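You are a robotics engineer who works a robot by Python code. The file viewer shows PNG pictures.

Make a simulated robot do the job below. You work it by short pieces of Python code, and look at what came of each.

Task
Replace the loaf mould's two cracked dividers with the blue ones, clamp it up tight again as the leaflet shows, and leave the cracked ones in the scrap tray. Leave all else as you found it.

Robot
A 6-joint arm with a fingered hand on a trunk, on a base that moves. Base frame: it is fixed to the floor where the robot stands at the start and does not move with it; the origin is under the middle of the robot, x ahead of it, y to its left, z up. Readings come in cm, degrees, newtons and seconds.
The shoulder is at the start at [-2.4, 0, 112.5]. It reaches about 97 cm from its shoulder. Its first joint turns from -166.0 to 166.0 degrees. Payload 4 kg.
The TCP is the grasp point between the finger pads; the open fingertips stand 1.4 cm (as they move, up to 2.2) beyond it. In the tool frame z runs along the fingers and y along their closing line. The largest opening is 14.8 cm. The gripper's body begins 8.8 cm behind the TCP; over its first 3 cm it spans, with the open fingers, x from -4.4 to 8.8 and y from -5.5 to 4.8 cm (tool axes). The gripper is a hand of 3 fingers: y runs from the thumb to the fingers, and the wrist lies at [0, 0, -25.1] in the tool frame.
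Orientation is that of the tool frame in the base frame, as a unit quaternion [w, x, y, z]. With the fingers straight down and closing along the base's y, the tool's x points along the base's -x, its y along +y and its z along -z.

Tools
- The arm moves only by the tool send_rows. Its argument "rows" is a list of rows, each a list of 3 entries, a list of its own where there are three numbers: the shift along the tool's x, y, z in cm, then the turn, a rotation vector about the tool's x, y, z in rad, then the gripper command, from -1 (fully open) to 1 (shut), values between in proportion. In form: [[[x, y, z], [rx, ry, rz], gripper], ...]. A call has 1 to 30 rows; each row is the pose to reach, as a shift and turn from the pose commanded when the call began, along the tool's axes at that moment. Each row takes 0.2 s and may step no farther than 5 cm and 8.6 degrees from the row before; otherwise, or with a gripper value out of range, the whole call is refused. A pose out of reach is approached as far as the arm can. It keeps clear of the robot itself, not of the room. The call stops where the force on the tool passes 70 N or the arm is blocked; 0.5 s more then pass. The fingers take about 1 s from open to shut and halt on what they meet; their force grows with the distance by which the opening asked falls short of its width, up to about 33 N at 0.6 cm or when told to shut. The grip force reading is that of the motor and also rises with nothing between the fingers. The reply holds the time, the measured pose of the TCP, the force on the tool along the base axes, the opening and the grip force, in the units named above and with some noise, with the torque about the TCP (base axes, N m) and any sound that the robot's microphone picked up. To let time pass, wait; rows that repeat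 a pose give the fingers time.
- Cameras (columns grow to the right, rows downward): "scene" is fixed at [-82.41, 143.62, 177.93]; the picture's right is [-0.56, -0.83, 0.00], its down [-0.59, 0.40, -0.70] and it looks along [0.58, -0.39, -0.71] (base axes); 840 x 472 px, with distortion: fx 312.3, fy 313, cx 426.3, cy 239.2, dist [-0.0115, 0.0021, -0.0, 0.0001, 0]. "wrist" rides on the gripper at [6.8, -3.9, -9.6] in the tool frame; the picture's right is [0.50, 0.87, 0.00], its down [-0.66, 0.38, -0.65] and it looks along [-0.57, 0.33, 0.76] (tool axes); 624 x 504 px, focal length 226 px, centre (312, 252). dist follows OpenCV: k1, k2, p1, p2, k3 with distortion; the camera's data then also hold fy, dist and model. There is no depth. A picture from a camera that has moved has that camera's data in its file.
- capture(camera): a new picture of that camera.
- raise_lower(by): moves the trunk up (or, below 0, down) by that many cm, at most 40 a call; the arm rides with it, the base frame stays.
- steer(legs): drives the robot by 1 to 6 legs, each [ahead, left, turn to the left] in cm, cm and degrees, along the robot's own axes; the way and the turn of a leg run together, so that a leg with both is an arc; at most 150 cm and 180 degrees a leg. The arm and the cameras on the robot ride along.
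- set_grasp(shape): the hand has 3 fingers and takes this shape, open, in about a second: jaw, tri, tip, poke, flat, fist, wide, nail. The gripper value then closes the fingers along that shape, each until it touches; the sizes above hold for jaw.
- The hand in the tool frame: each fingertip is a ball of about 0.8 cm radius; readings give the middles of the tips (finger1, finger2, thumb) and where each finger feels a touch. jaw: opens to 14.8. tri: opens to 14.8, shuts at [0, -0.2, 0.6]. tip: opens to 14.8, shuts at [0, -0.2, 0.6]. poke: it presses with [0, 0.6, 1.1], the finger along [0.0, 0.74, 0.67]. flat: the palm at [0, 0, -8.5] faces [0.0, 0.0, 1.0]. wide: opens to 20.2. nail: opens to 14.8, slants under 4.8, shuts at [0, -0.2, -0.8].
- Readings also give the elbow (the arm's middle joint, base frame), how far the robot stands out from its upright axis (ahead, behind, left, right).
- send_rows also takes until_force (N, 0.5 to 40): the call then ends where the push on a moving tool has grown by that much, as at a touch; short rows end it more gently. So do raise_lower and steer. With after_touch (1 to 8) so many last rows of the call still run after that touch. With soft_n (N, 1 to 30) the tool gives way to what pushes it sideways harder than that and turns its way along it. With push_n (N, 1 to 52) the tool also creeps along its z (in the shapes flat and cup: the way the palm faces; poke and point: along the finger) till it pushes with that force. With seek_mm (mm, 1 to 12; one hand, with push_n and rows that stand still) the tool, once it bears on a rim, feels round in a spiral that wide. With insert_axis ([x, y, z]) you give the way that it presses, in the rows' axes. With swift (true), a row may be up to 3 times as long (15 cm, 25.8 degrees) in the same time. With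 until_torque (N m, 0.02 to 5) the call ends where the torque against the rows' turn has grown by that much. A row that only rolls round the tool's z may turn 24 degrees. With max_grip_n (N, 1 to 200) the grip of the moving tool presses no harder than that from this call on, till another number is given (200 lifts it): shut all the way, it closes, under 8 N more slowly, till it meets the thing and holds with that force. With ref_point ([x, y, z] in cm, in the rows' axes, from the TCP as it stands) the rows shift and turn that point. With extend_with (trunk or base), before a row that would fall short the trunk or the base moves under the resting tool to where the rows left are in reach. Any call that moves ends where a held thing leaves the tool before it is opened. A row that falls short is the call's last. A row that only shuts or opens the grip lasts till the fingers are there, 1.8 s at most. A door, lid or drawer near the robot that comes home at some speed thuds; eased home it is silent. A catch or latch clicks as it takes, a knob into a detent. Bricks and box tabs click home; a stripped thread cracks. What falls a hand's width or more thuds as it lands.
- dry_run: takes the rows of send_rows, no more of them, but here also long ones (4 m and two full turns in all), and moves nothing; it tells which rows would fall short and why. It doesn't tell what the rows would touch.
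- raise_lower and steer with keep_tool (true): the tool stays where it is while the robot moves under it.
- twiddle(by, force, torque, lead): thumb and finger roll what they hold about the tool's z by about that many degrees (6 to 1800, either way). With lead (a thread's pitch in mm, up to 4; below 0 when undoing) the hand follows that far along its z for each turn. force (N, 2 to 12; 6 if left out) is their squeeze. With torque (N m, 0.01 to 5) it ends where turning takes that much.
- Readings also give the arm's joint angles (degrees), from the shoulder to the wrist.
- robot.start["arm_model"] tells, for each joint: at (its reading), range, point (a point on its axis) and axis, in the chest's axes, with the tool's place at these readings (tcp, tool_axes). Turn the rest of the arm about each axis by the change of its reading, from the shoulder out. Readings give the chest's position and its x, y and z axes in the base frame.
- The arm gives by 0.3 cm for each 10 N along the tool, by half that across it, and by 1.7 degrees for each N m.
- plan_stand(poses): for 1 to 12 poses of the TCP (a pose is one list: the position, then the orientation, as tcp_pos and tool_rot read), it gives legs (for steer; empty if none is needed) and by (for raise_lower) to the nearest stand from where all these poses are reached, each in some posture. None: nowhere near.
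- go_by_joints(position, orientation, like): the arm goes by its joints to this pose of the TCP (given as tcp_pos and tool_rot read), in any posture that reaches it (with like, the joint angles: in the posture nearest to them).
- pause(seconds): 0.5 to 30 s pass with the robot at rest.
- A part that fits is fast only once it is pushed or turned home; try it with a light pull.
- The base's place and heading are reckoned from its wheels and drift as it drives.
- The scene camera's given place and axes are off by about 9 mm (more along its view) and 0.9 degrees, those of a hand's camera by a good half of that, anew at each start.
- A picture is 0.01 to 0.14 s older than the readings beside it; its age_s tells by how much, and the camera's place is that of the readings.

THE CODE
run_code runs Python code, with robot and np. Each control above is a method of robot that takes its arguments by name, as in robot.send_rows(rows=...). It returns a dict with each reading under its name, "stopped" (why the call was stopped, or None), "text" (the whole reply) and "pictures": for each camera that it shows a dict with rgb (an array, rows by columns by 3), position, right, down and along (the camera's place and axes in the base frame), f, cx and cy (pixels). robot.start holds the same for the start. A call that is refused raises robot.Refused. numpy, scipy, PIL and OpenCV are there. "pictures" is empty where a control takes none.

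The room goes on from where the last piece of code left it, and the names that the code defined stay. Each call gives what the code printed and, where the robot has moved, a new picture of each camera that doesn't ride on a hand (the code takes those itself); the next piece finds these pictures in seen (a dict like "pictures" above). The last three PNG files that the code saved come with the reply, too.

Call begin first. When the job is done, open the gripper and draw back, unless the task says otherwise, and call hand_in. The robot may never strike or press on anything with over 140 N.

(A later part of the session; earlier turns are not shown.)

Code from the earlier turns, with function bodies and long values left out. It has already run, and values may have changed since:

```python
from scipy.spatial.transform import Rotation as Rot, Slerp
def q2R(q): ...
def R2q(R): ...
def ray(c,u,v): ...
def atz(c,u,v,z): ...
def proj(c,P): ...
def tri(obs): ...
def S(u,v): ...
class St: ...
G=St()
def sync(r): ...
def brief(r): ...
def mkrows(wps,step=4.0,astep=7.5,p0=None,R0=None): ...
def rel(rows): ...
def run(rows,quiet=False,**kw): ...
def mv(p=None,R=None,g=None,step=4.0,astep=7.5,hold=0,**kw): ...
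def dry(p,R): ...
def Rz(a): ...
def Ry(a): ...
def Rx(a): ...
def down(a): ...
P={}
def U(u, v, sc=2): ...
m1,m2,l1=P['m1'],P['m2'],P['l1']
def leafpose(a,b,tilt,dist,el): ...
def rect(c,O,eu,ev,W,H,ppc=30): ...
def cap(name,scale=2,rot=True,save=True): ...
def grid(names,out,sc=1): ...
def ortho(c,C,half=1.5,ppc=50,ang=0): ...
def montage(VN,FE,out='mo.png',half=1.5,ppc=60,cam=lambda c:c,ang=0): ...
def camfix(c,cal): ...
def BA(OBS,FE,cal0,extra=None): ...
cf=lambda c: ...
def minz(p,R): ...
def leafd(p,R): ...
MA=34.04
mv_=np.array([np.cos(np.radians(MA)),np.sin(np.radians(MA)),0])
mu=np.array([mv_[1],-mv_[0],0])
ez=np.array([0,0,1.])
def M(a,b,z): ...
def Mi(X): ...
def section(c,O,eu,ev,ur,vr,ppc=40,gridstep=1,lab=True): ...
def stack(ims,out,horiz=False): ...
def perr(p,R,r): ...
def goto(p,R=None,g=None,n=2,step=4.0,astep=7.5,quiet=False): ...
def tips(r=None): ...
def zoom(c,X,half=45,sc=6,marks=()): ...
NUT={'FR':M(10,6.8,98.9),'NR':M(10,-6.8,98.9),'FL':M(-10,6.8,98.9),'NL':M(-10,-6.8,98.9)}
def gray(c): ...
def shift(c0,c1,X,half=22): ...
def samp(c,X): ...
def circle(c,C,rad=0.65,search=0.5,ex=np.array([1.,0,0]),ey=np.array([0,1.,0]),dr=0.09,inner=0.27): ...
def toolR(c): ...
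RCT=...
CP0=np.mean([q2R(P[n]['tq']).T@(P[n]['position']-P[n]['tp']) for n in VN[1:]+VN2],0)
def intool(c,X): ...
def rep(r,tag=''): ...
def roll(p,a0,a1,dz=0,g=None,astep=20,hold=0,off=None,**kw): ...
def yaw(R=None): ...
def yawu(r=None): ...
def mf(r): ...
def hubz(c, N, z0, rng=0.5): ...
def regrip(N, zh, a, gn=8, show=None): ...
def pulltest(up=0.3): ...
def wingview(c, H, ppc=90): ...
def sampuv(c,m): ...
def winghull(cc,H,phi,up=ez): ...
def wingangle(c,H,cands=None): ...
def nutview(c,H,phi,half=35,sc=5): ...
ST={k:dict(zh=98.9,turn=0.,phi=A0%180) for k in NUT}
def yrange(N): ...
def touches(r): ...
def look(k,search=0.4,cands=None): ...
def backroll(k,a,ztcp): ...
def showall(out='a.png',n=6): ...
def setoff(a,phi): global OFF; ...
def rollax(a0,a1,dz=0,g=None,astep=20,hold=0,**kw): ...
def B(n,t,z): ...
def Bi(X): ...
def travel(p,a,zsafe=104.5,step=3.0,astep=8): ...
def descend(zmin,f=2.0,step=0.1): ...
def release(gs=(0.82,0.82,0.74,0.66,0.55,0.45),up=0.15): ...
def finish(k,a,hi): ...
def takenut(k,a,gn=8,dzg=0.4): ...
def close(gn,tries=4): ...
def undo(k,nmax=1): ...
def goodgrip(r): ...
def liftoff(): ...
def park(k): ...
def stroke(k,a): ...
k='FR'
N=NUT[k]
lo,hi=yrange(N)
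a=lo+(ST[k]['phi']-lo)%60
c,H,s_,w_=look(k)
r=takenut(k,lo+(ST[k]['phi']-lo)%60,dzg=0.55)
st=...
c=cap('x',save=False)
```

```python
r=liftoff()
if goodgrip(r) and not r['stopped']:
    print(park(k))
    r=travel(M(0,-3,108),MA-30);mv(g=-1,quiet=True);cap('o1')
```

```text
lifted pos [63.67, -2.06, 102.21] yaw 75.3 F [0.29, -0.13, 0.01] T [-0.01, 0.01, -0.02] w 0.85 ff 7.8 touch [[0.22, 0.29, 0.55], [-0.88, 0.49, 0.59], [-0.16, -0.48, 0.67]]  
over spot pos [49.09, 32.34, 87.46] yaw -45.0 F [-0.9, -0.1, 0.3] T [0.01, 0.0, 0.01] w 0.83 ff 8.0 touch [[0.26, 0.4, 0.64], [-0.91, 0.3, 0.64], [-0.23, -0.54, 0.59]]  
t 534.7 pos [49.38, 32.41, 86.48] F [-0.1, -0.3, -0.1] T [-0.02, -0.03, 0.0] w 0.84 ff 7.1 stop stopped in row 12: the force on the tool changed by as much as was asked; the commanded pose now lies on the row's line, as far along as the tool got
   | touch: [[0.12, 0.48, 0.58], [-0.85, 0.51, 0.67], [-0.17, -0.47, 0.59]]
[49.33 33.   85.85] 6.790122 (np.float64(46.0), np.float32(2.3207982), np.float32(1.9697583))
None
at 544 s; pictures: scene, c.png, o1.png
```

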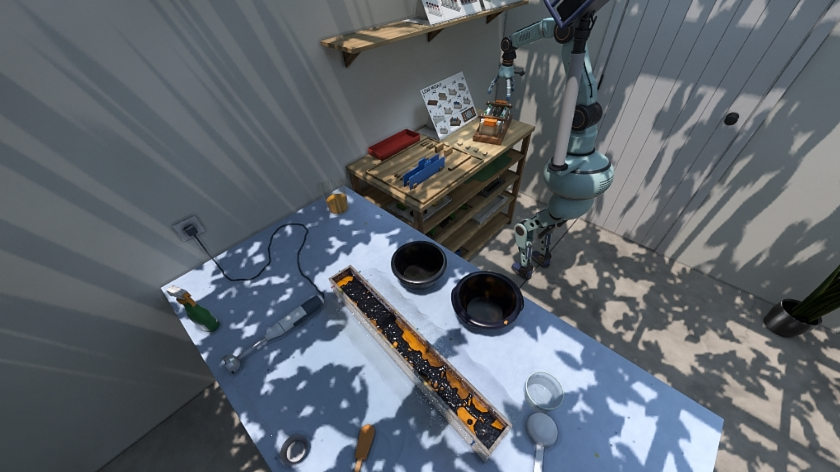

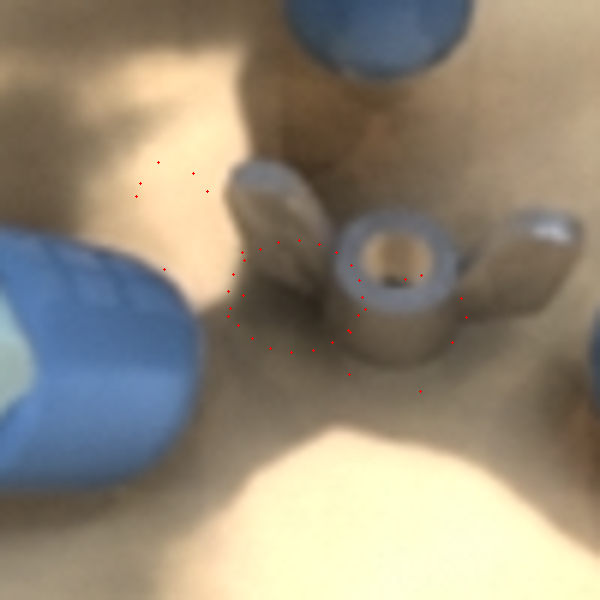

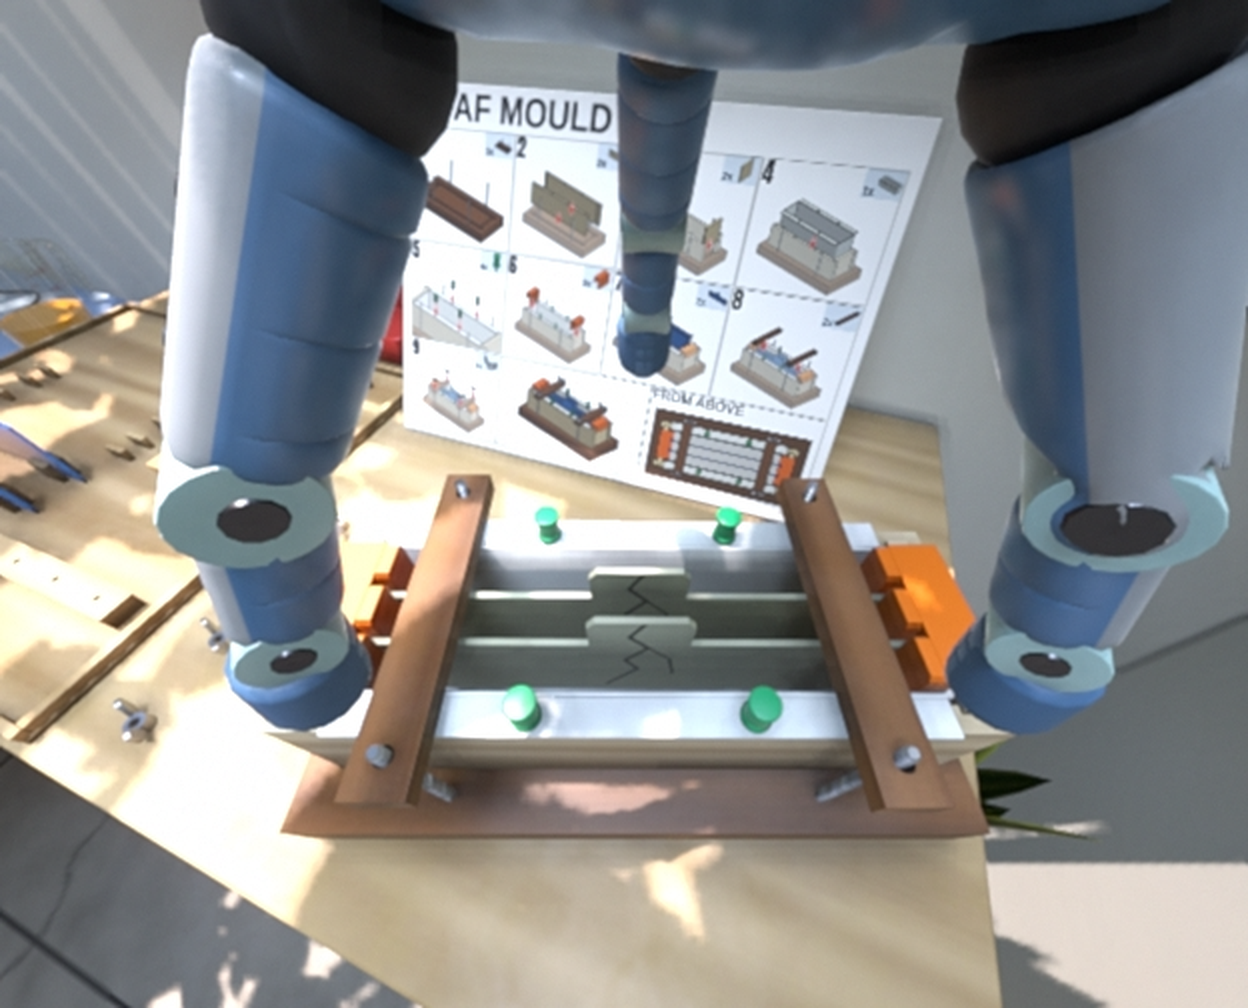

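```python
def gfor(r_): return float(np.interp(r_,[0.8,1.1,1.7,2.22,2.95,3.35,8.2],[1,0.9,0.75,0.6,0.4,0.3,-1]))
BARY=-0.62
def barpose(side):
    a=MA-180 if side<0 else MA
    R=down(a);c_=M(10*side,-5.2*side,0)
    return c_-R@np.array([0,BARY,0]),a
pb,ab=barpose(-1);print(pb,ab)
mv(g=gfor(3.9),quiet=True)
r=travel(pb+[0,0,101.3],ab);rep(r);print(tips(r))
c=cap('o2')
stack([section(cf(c),M(0,0,98.1),mu,mv_,(-17,-3),(-10,10),45,1),section(cf(c),M(-11.25,0,0),mv_,ez,(0,10),(95,100),60,0.5)],'a.png',True)
```

```text
[51.47 13.19  0.  ] -145.96
 pos [51.72, 13.26, 101.12] yaw -145.7 F [-0.5, 0.5, 0.3] T [-0.01, -0.01, -0.01] w 6.19 ff 0.0 touch None  
('r', array([3.94, 4.02, 3.94]), 'z', array([0.53, 0.58, 0.6 ]))
at 552 s; pictures: scene, o2.png, a.png
```

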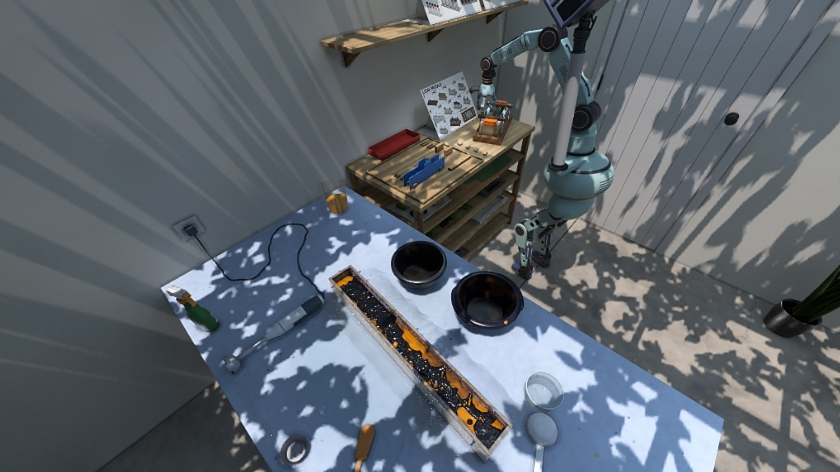

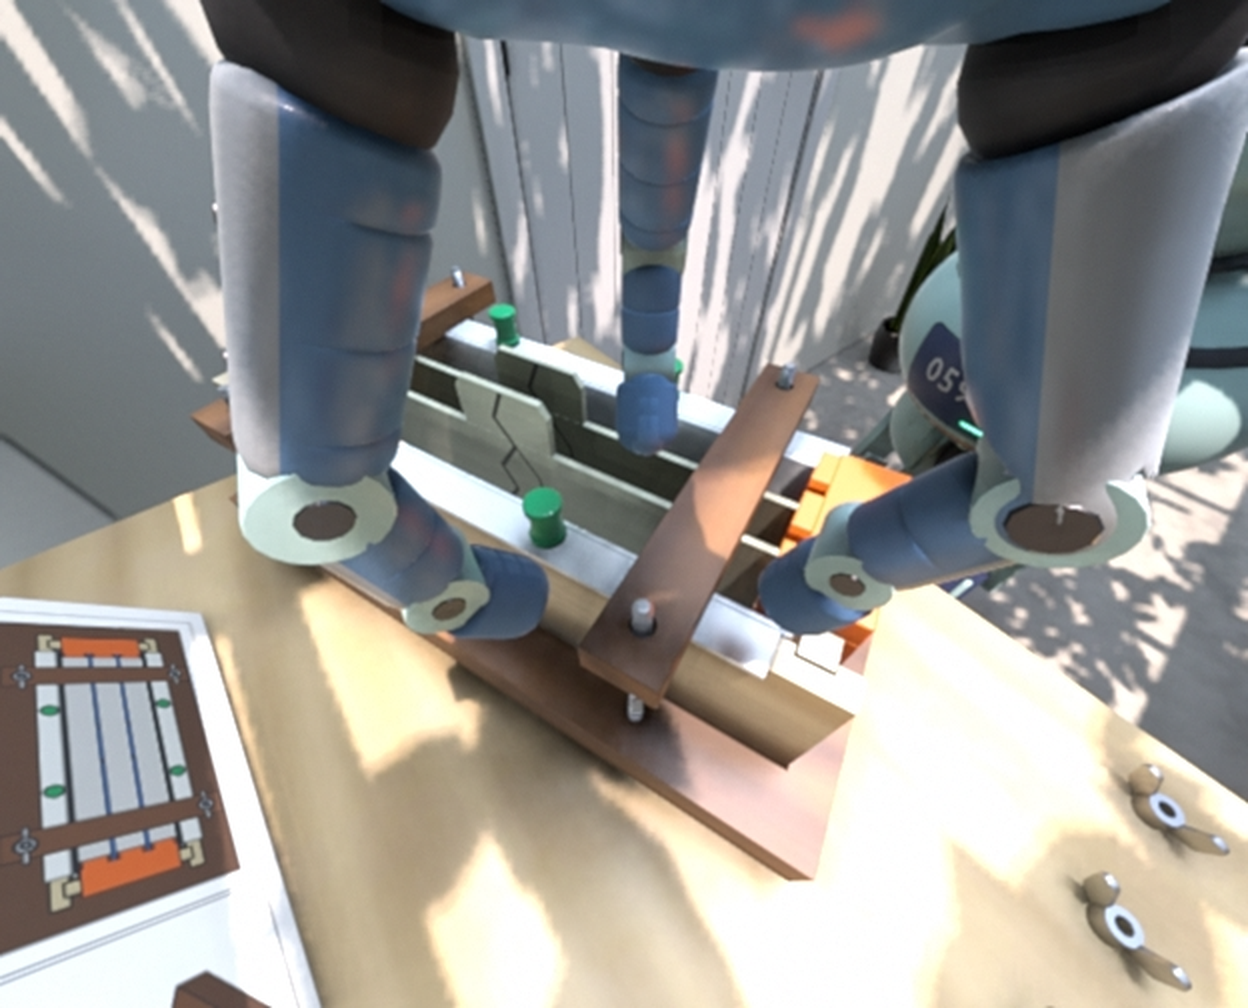

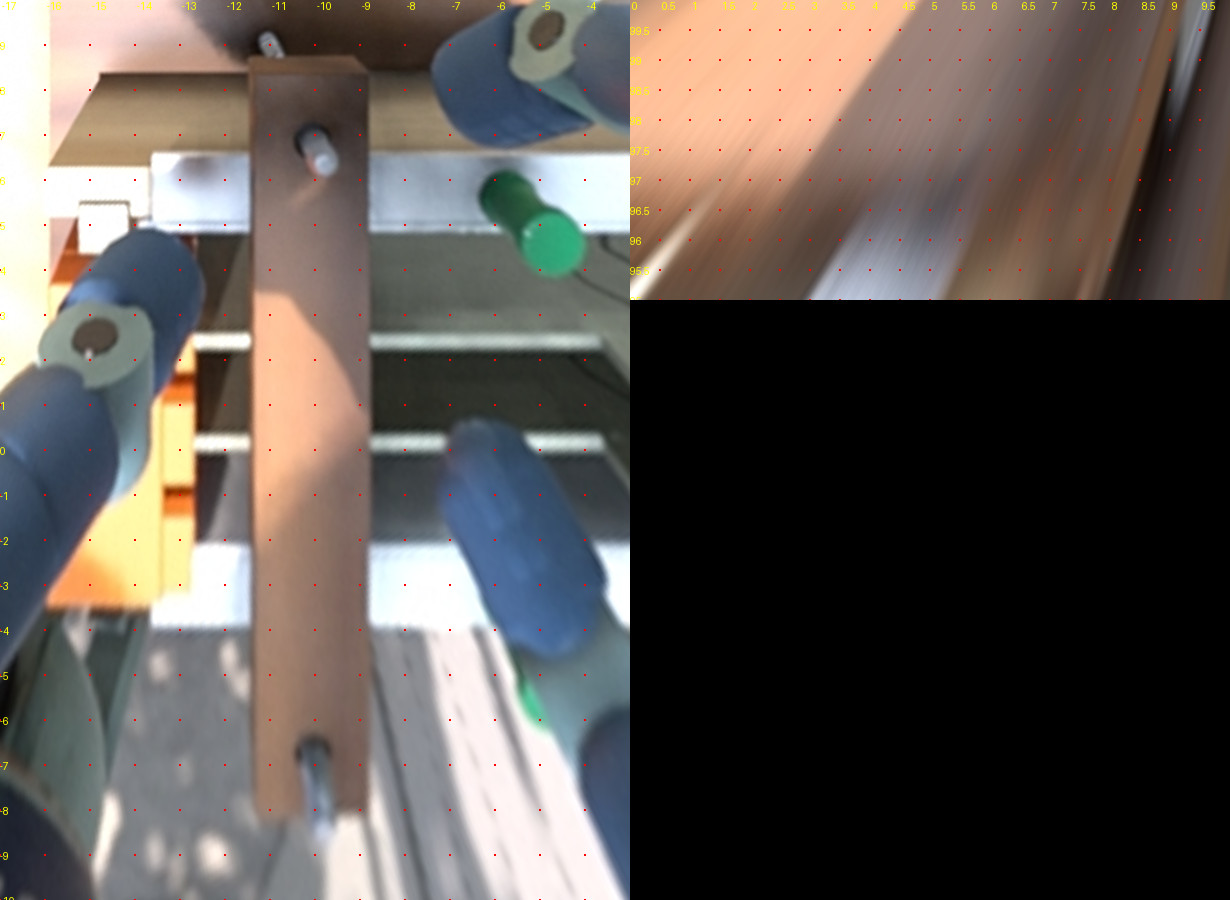

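```python
sync(G.last)
tgt=pb+mu*-0.1
r=mv([tgt[0],tgt[1],99.2],down(ab),step=1,hold=1,quiet=True);sync(r)
r=mv([tgt[0],tgt[1],98.2],down(ab),step=0.2,until_force=2.5,quiet=True);rep(r,'low');print(Mi(r['tcp_pos']))
r=mv(g=1,hold=4,quiet=True,max_grip_n=14);rep(r,'grip');print(r['fingertips'])
c=cap('o3');rep(G.last)
```

```text
low pos [51.38, 13.25, 98.05] yaw -145.8 F [-0.1, -0.4, 1.4] T [0.04, 0.04, 0.02] w 6.19 ff 0.1 touch [None, None, [-0.08, -4.18, 1.45]]  
[-9.48  5.16 98.05]
grip pos [51.35, 13.21, 98.1] yaw -145.8 F [-0.04, -0.04, 2.17] T [0.04, 0.03, -0.06] w 2.93 ff 14.2 touch [[1.06, 0.62, 0.49], [-0.92, 0.58, 0.57], [-0.02, -2.15, 0.8]]  
[[0.98, 1.05, 0.15], [-0.91, 1.12, 0.33], [-0.08, -2.53, 0.61]]
 pos [51.36, 13.19, 98.1] yaw -145.8 F [1.68, -2.16, 2.38] T [0.1, 0.02, 0.02] w 2.98 ff 13.8 touch [[1.03, 0.56, 0.52], [-0.93, 0.58, 0.59], [0.0, -2.08, 0.73]]
at 558 s; pictures: scene, o3.png
```

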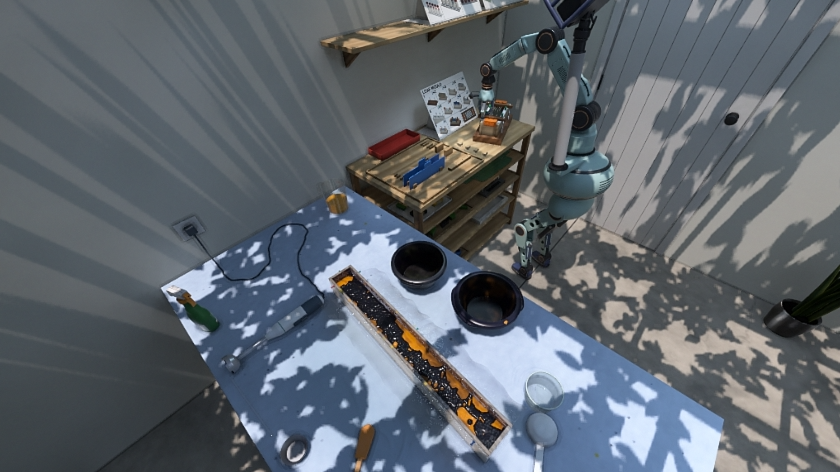

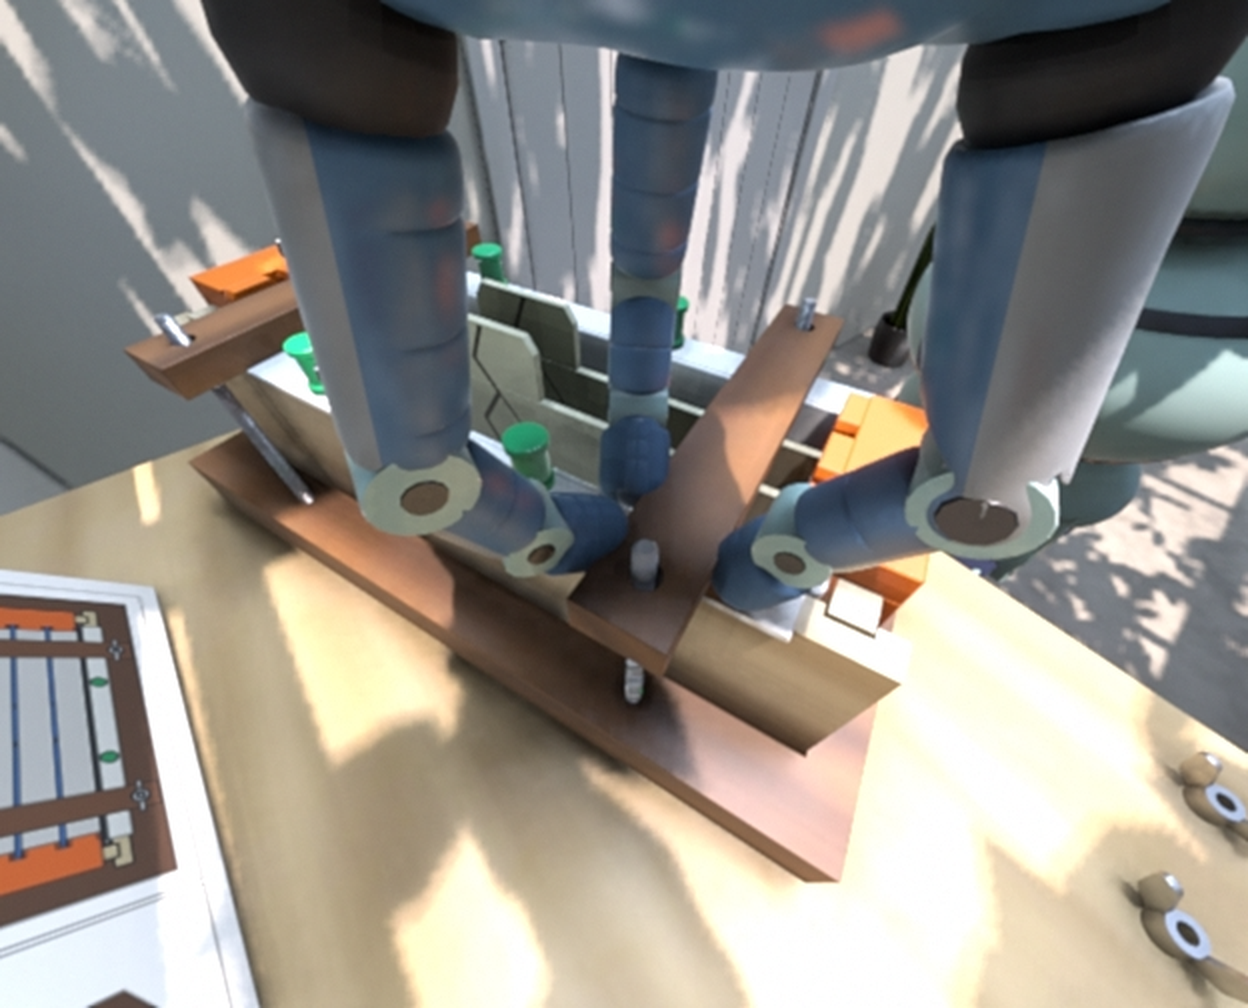

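```python
F=mf(G.last)
r=mv(G.p+np.array([F[0],F[1],0])/45+[0,0,0.2],hold=2,quiet=True);rep(r)
r=mv(G.p+[0,0,1.0],step=0.15,hold=2,until_force=4,quiet=True);rep(r)
c=cap('o4')
if not r['stopped']:
    r=mv(G.p+[0,0,2.0],step=0.15,hold=2,until_force=4,quiet=True);rep(r)
    c=cap('o5')
```

```text
pos [51.49, 13.03, 98.24] yaw -145.8 F [1.17, -1.33, -0.41] T [-0.03, 0.01, -0.02] w 2.81 ff 14.0 touch [[1.02, 0.52, 0.46], [-0.86, 0.5, 0.47], [-0.02, -2.14, 0.59]]  
 pos [51.35, 13.16, 99.02] yaw -145.7 F [0.57, -4.51, -2.26] T [0.04, -0.05, 0.01] w 2.79 ff 14.1 touch [[0.97, 0.49, 0.43], [-1.0, 0.54, 0.49], [0.03, -2.09, 0.6]]  
t 562.9 pos [51.39, 13.09, 99.76] F [-1.2, -2.9, -0.2] T [-0.01, -0.03, 0.05] w 2.84 ff 14.4 stop stopped in row 5: the force on the tool changed by as much as was asked; the commanded pose now lies on the row's line, as far along as the tool got
   | touch: [[1.03, 0.5, 0.49], [-0.96, 0.38, 0.65], [-0.03, -2.23, 0.62]]
 pos [51.39, 13.09, 99.76] yaw -145.7 F [-1.2, -2.9, -0.2] T [-0.01, -0.03, 0.05] w 2.84 ff 14.4 touch [[1.03, 0.5, 0.49], [-0.96, 0.38, 0.65], [-0.03, -2.23, 0.62]] stopped in row 5: the force on the tool changed by as much as was asked; the commanded pose now lies on the row's line, as far along as the tool got
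at 563 s; pictures: scene, o4.png, o5.png
```

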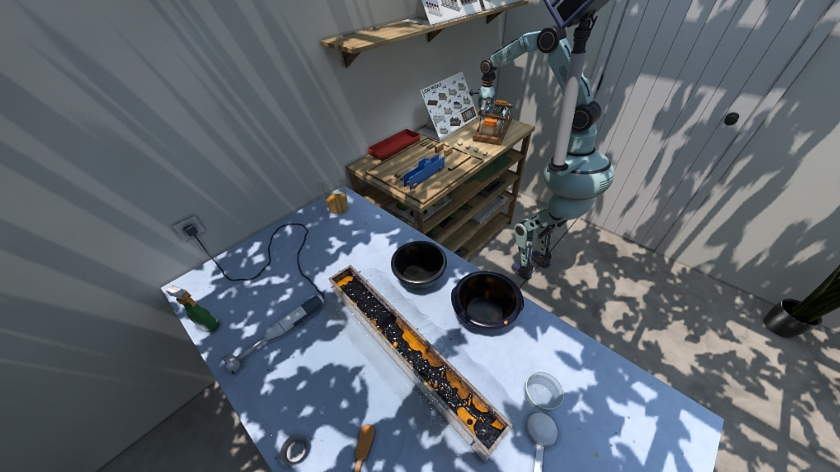

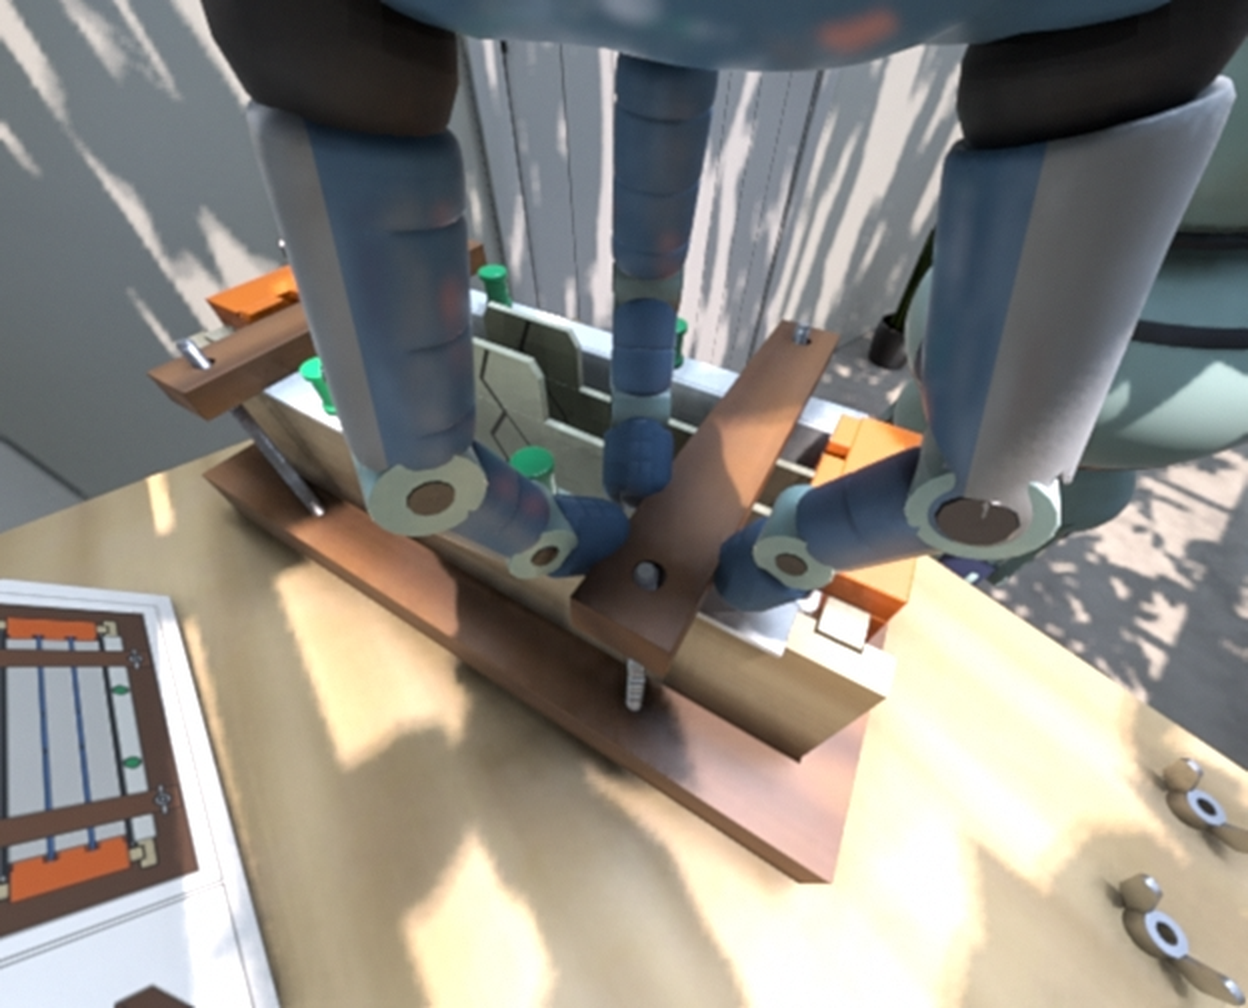

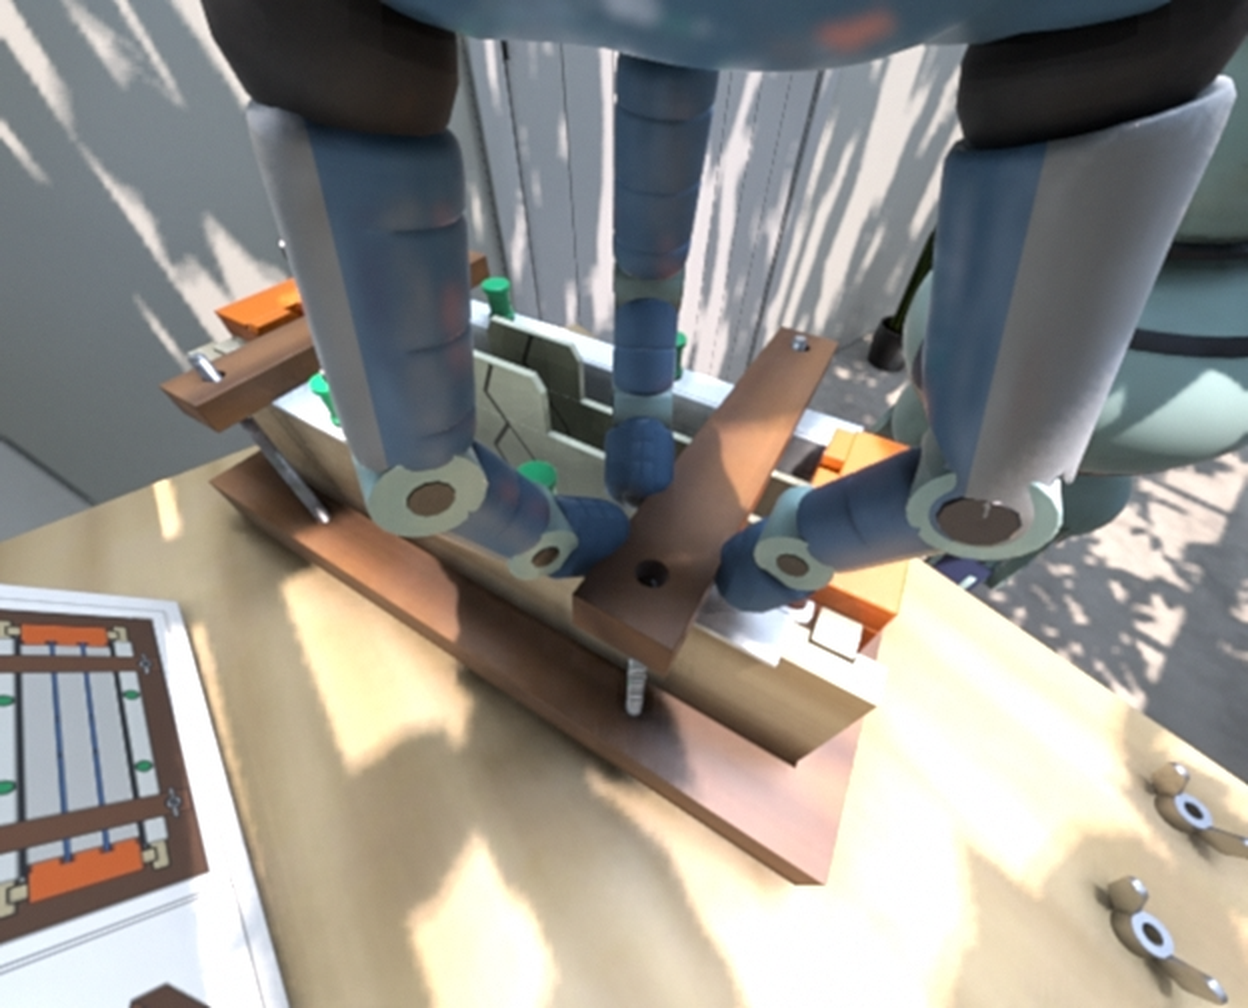

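```python
def rotabout(axis,deg,pivot,shift=(0,0,0),n=None,**kw):
    n=n or max(1,int(np.ceil(abs(deg)/1.0)));rows=[]
    for i in range(1,n+1):
        Q=Rot.from_rotvec(np.array(axis)*np.radians(deg)*i/n).as_matrix()
        rows.append((pivot+Q@(G.p-pivot)+np.array(shift)*i/n,Q@G.R,G.g))
    return run(rows+[rows[-1]]*2,quiet=True,**kw)
def repm(r,tag=''):
    F=mf(r);T=np.array(r['torque']);print(tag,'M',Mi(r['tcp_pos']),'F(a,b,z)',np.array([F@mu,F@mv_,F[2]]),'T',np.array([T@mu,T@mv_,T[2]]),'w',r['grip_width'],'ff',r['finger_force'],r.get('touch'),(r['stopped'] or '')[:60],[l for l in r['text'].split('\n') if 'sound' in l or 'hear' in l] or '')
r=mv(G.p+0.04*mu-0.08*mv_,hold=3,quiet=True,max_grip_n=28);repm(r)
ims=[]
for i in range(2):
    r=rotabout(mu,-2.5,M(-10,6.8,99.0),until_force=5);repm(r)
    c=cap('x',save=False);ims.append(stack([zoom(c,M(-10,-6.8,99),half=30,sc=6),zoom(c,M(-10,6.8,99.5),half=30,sc=6)],None))
    if r['stopped']: break
stack(ims,'a.png',True)
```

```text
M [-9.35  5.06 99.75] F(a,b,z) [-0.36 -2.   -0.71] T [ 0.05 -0.06  0.04] w 2.94 ff 28.0 [[0.93, 0.57, 0.5], [-0.87, 0.54, 0.54], [-0.04, -2.08, 0.58]]  
 M [-9.3   5.13 99.75] F(a,b,z) [-0.03 -0.27 -0.1 ] T [ 0.04  0.02 -0.02] w 2.88 ff 28.6 [[0.37, 0.81, 0.31], [-0.32, 0.83, 0.3], [0.01, -1.95, 0.51]]  
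 M [-9.26  5.21 99.82] F(a,b,z) [ 0.48 -0.01 -0.52] T [ 0.01 -0.02 -0.03] w 2.88 ff 28.0 [[0.34, 0.82, 0.3], [-0.32, 0.79, 0.3], [-0.03, -1.96, 0.56]]
at 568 s; pictures: scene, a.png
```

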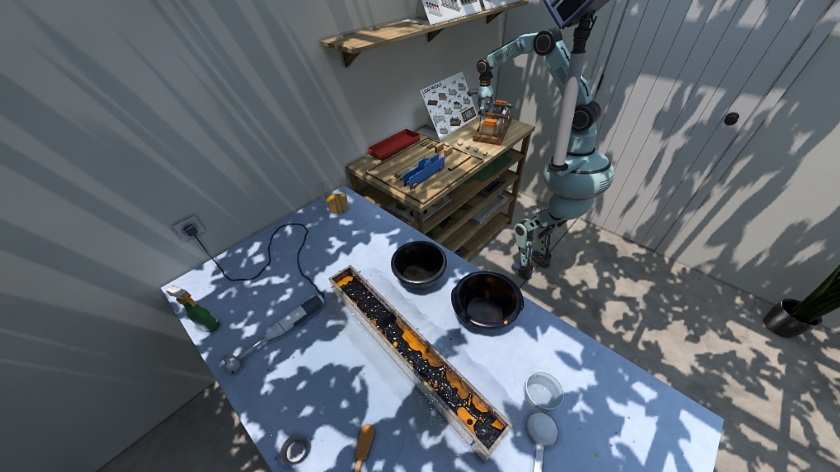

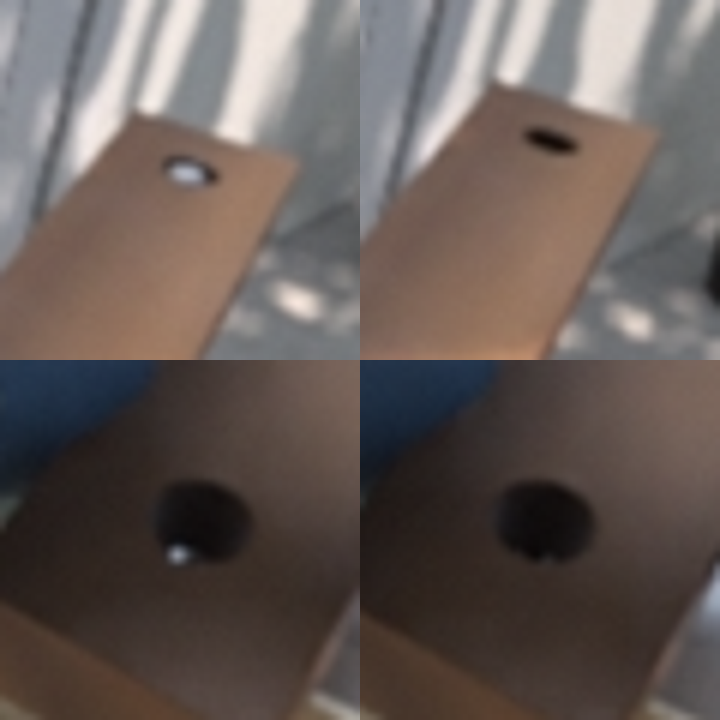

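```python
r=mv(G.p+[0,0,1.0],step=0.2,hold=2,until_force=4,quiet=True);repm(r)
c=cap('o6',save=False)
if not r['stopped']:
    r=mv(G.p+[0,0,1.5],step=0.25,hold=2,until_force=4,quiet=True);repm(r)
c=cap('o7')
```

```text
M [ -9.39   5.15 100.77] F(a,b,z) [-0.12 -0.23 -0.5 ] T [-0.   -0.02  0.  ] w 2.88 ff 27.9 [[0.39, 0.81, 0.32], [-0.31, 0.83, 0.33], [0.0, -1.96, 0.53]]  
 M [ -9.45   5.25 102.25] F(a,b,z) [ 0.07 -0.01 -0.52] T [ 0.02 -0.05 -0.01] w 2.88 ff 28.5 [[0.4, 0.79, 0.24], [-0.23, 0.78, 0.26], [0.06, -1.98, 0.54]]
at 572 s; pictures: scene, o7.png
```

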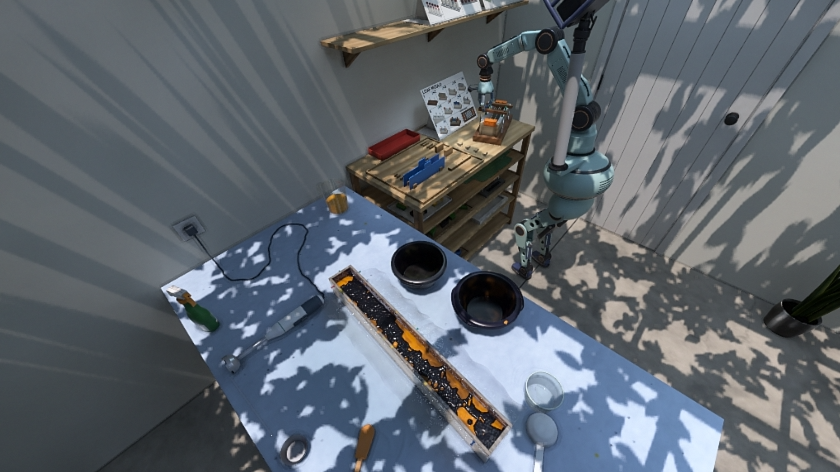

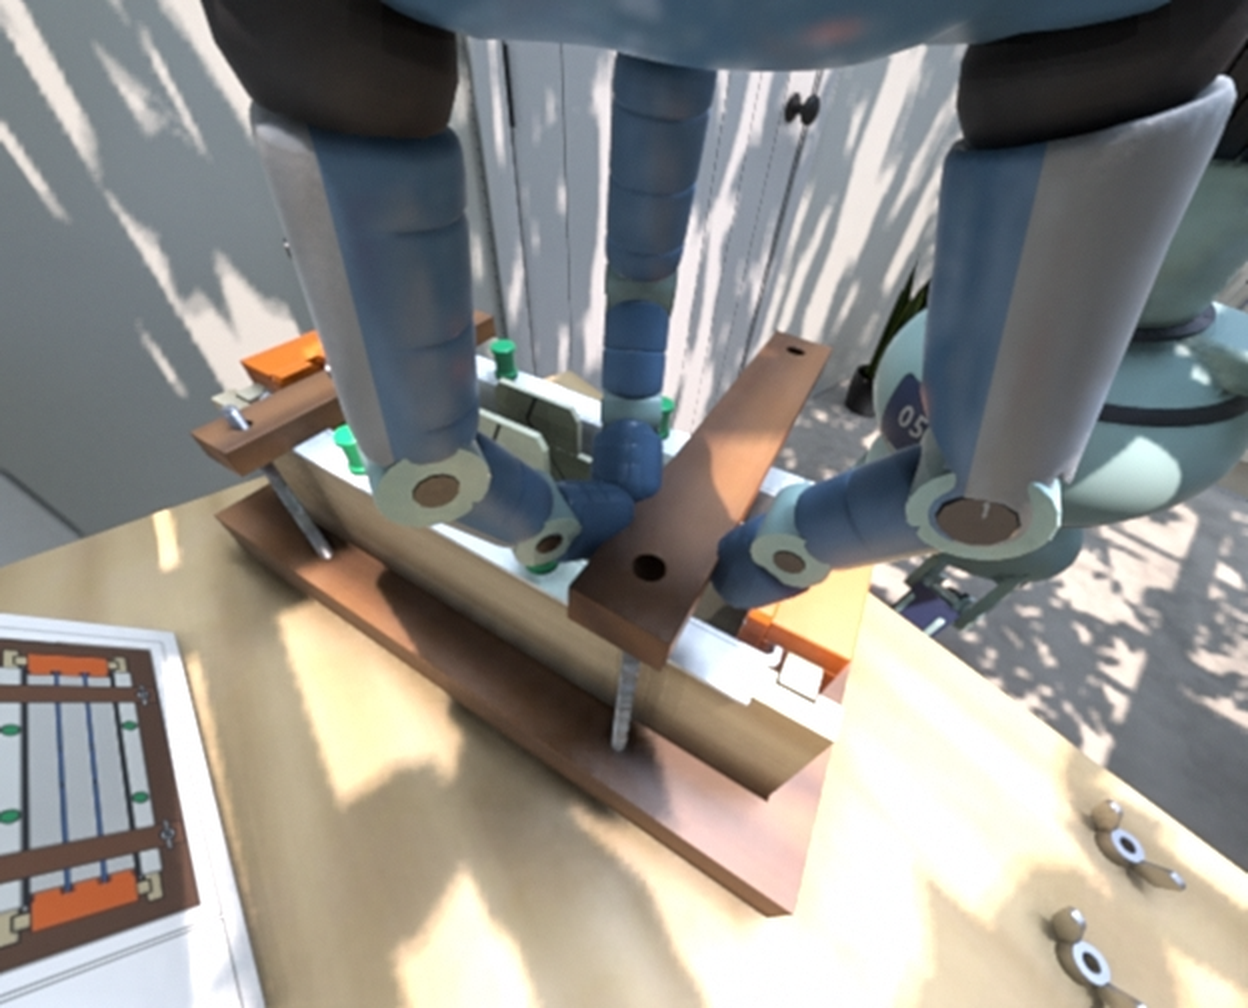

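```python
CT=dict(position=CP0,right=RCT[:,0],down=RCT[:,1],along=RCT[:,2],f=226.1,cx=312.,cy=252.);CTf=cf(CT)
def barintool(uv1,uv2,z1=0.0,L=13.6):
    h1=atz(CTf,*uv1,z1);o,d=ray(CTf,*uv2)
    b=d@(o-h1);cc=(o-h1)@(o-h1)-L*L;t=-b+np.sqrt(b*b-cc);return h1,o+t*d
print(barintool(U(645,573),U(806,327)))
h1,h2=barintool(U(649,568),U(796,351));print(h1,h2,'world dz',(G.R@(h2-h1)))
pitch=np.degrees(np.arcsin((h2-h1)[2]/13.6));print(pitch)
def toolpitch(a,deg): return down(a)@Ry(deg)
for s_ in(1,-1): print(s_,toolpitch(-75,s_*pitch)@(h2-h1))
```

```text
(array([ 1.8 , -0.72,  0.  ]), array([-11.8 ,  -0.86,   0.08]))
[ 1.63 -0.73  0.  ] [-11.91  -0.77   1.25] world dz [-11.25  -7.64  -0.08]
5.2697267052744365
1 [  3.43 -12.92  -2.49]
-1 [  3.49 -13.15  -0.  ]
at 572 s; pictures: none, as the robot has not moved
```

```python
def travelR(p,R,zsafe=104.5,step=2.5,astep=6):
    sync(G.last);p=np.array(p,float)
    z=max(zsafe,G.p[2],p[2]);p1=np.array([G.p[0],G.p[1],z]);p2=np.array([p[0],p[1],z])
    rows=mkrows([(p1,G.R,G.g),(p2,R,G.g),(p,R,G.g)],step,astep);rows+=[rows[-1]]
    return run(rows,quiet=True)
Rb=toolpitch(-75,-pitch)
ctr=(h1+h2)/2
pt=B(62.5,6,86.45)-Rb@ctr;print(pt,Bi(pt))
r=travelR(pt+[0,0,9],Rb);rep(r)
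cap('o8')
```

```text
[58.2  27.17 86.6 ] [63.25 11.18 86.6 ]
 pos [58.22, 27.19, 95.55] yaw -75.3 F [0.3, 0.3, -1.0] T [-0.01, 0.01, 0.01] w 2.88 ff 28.0 touch [[0.51, 0.81, 0.31], None, [-0.02, -1.98, 0.5]]
at 577 s; pictures: scene, o8.png
```

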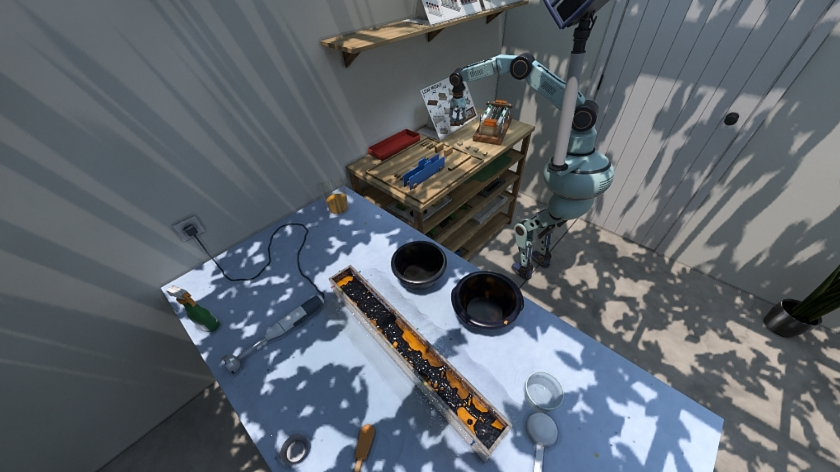

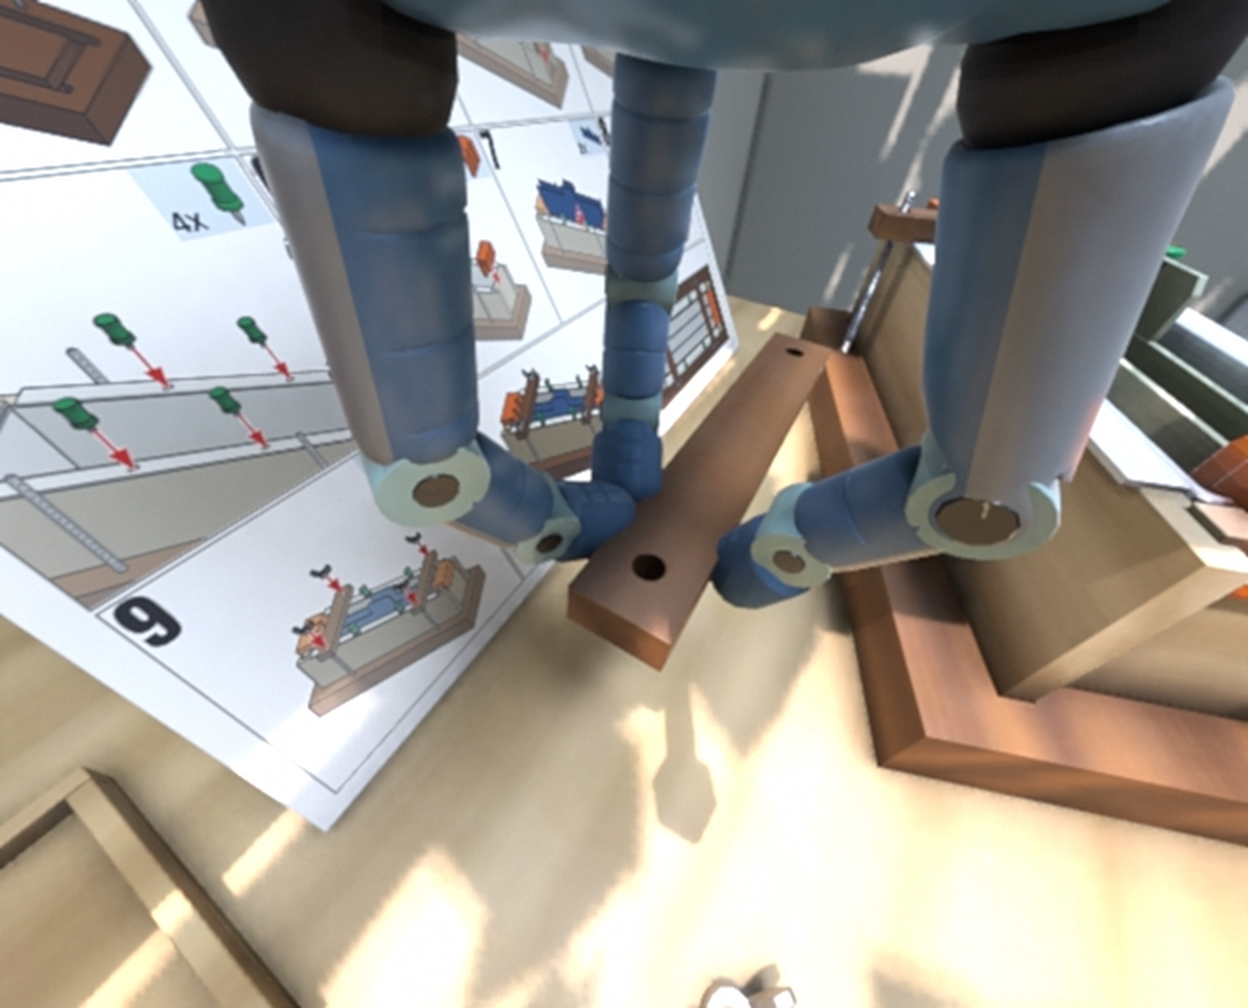

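```python
X,e=tri([(cf(P['o8']),*U(327,830)),(cf(l1),*U(208,869)),(cf(m1),*U(149,649))]);print(Bi(X),e)
if Bi(X)[0]>68:
    sync(G.last)
    r=mv(pt+[0,0,1.2],Rb,step=1.0,until_force=4,quiet=True);rep(r)
    r=mv(pt-[0,0,0.6],Rb,step=0.1,until_force=2.5,quiet=True);rep(r)
    r=mv(g=gfor(3.0),hold=2,quiet=True)
    r=mv(G.p+[0,0,0.2],g=gfor(3.6),hold=1,quiet=True);rep(r)
    r=mv(G.p+[0,0,5],step=1,hold=1,quiet=True);rep(r)
    cap('o9')
```

```text
[69.27 20.59 85.61] [0.15 0.11 0.11]
 pos [58.18, 26.97, 87.93] yaw -74.6 F [-0.4, -0.1, 0.0] T [0.0, -0.02, -0.01] w 2.88 ff 28.3 touch [[0.43, 0.68, 0.29], None, [-0.02, -1.96, 0.54]]  
t 584.1 pos [58.35, 27.01, 86.46] F [-0.3, 0.0, 1.0] T [0.0, 0.03, -0.02] w 2.88 ff 27.8 stop stopped in row 16: the force on the tool changed by as much as was asked; the commanded pose now lies on the row's line, as far along as the tool got
   | touch: [-, -, [-0.03, -2.03, 0.61]]
 pos [58.35, 27.01, 86.46] yaw -74.7 F [-0.3, 0.0, 1.0] T [0.0, 0.03, -0.02] w 2.88 ff 27.8 touch [None, None, [-0.03, -2.03, 0.61]] stopped in row 16: the force on the tool changed by as much as was asked; the commanded pose now lies on the row's line, as far along as the tool got 
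 pos [58.24, 26.99, 86.7] yaw -74.7 F [-0.4, -1.8, 2.8] T [0.1, 0.01, -0.01] w 6.01 ff 0.1 touch [[3.78, 1.54, 1.48], None, None]  
 pos [58.1, 27.08, 91.67] yaw -74.7 F [-0.6, -0.1, -0.2] T [0.01, 0.01, 0.04] w 5.73 ff 0.0 touch None
at 589 s; pictures: scene, o9.png
```

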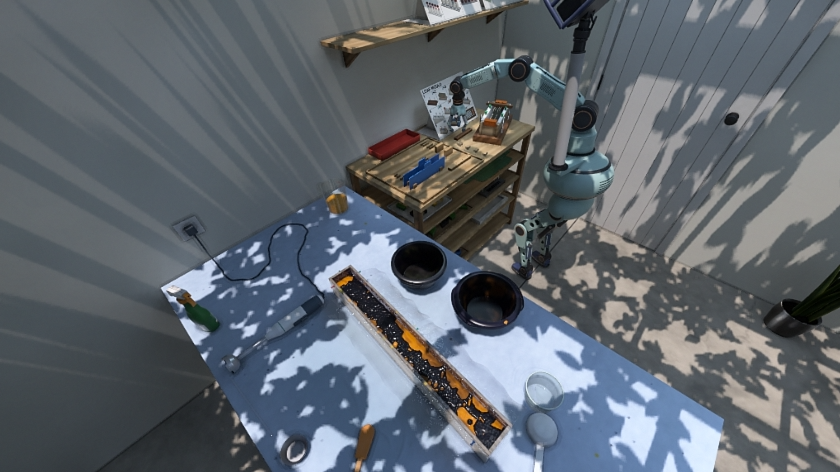

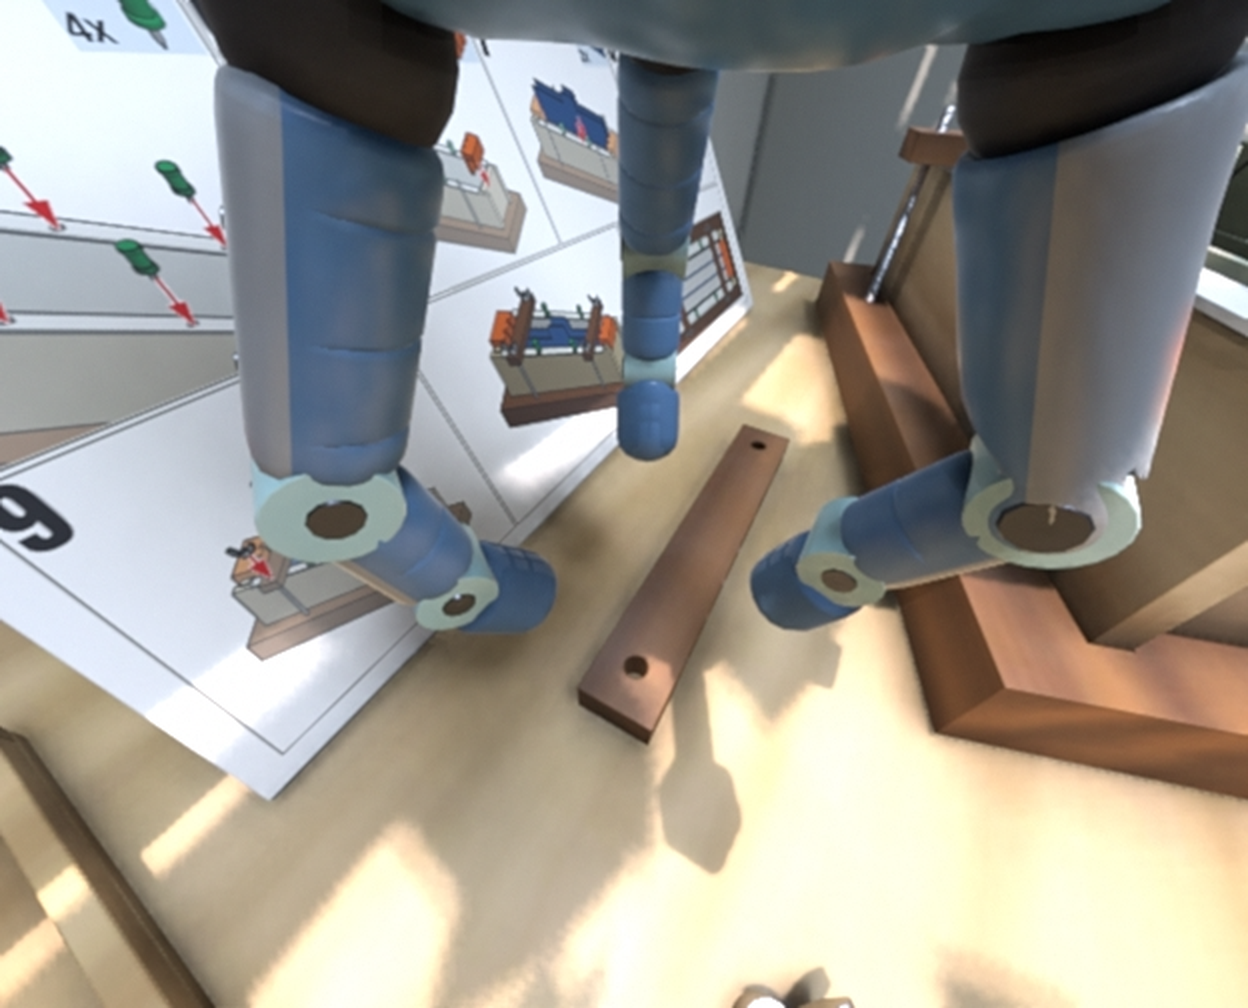

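```python
BARY=-0.74
pb,ab=barpose(1);pb=pb+0.2*mv_
mv(G.p+[0,0,13],g=gfor(3.9),step=2,quiet=True)
r=travel(pb+[0,0,101.3],ab);repm(r)
c=cap('o2');sync(G.last)
section(cf(c),M(0,0,98.1),mu,mv_,(3,17),(-10,10),45,1).save('a.png')
```

```text
M [  9.34  -4.79 101.48] F(a,b,z) [ 0.42  0.08 -0.8 ] T [ 0.01 -0.01  0.02] w 6.3 ff 0.1 None
at 595 s; pictures: scene, o2.png, a.png
```

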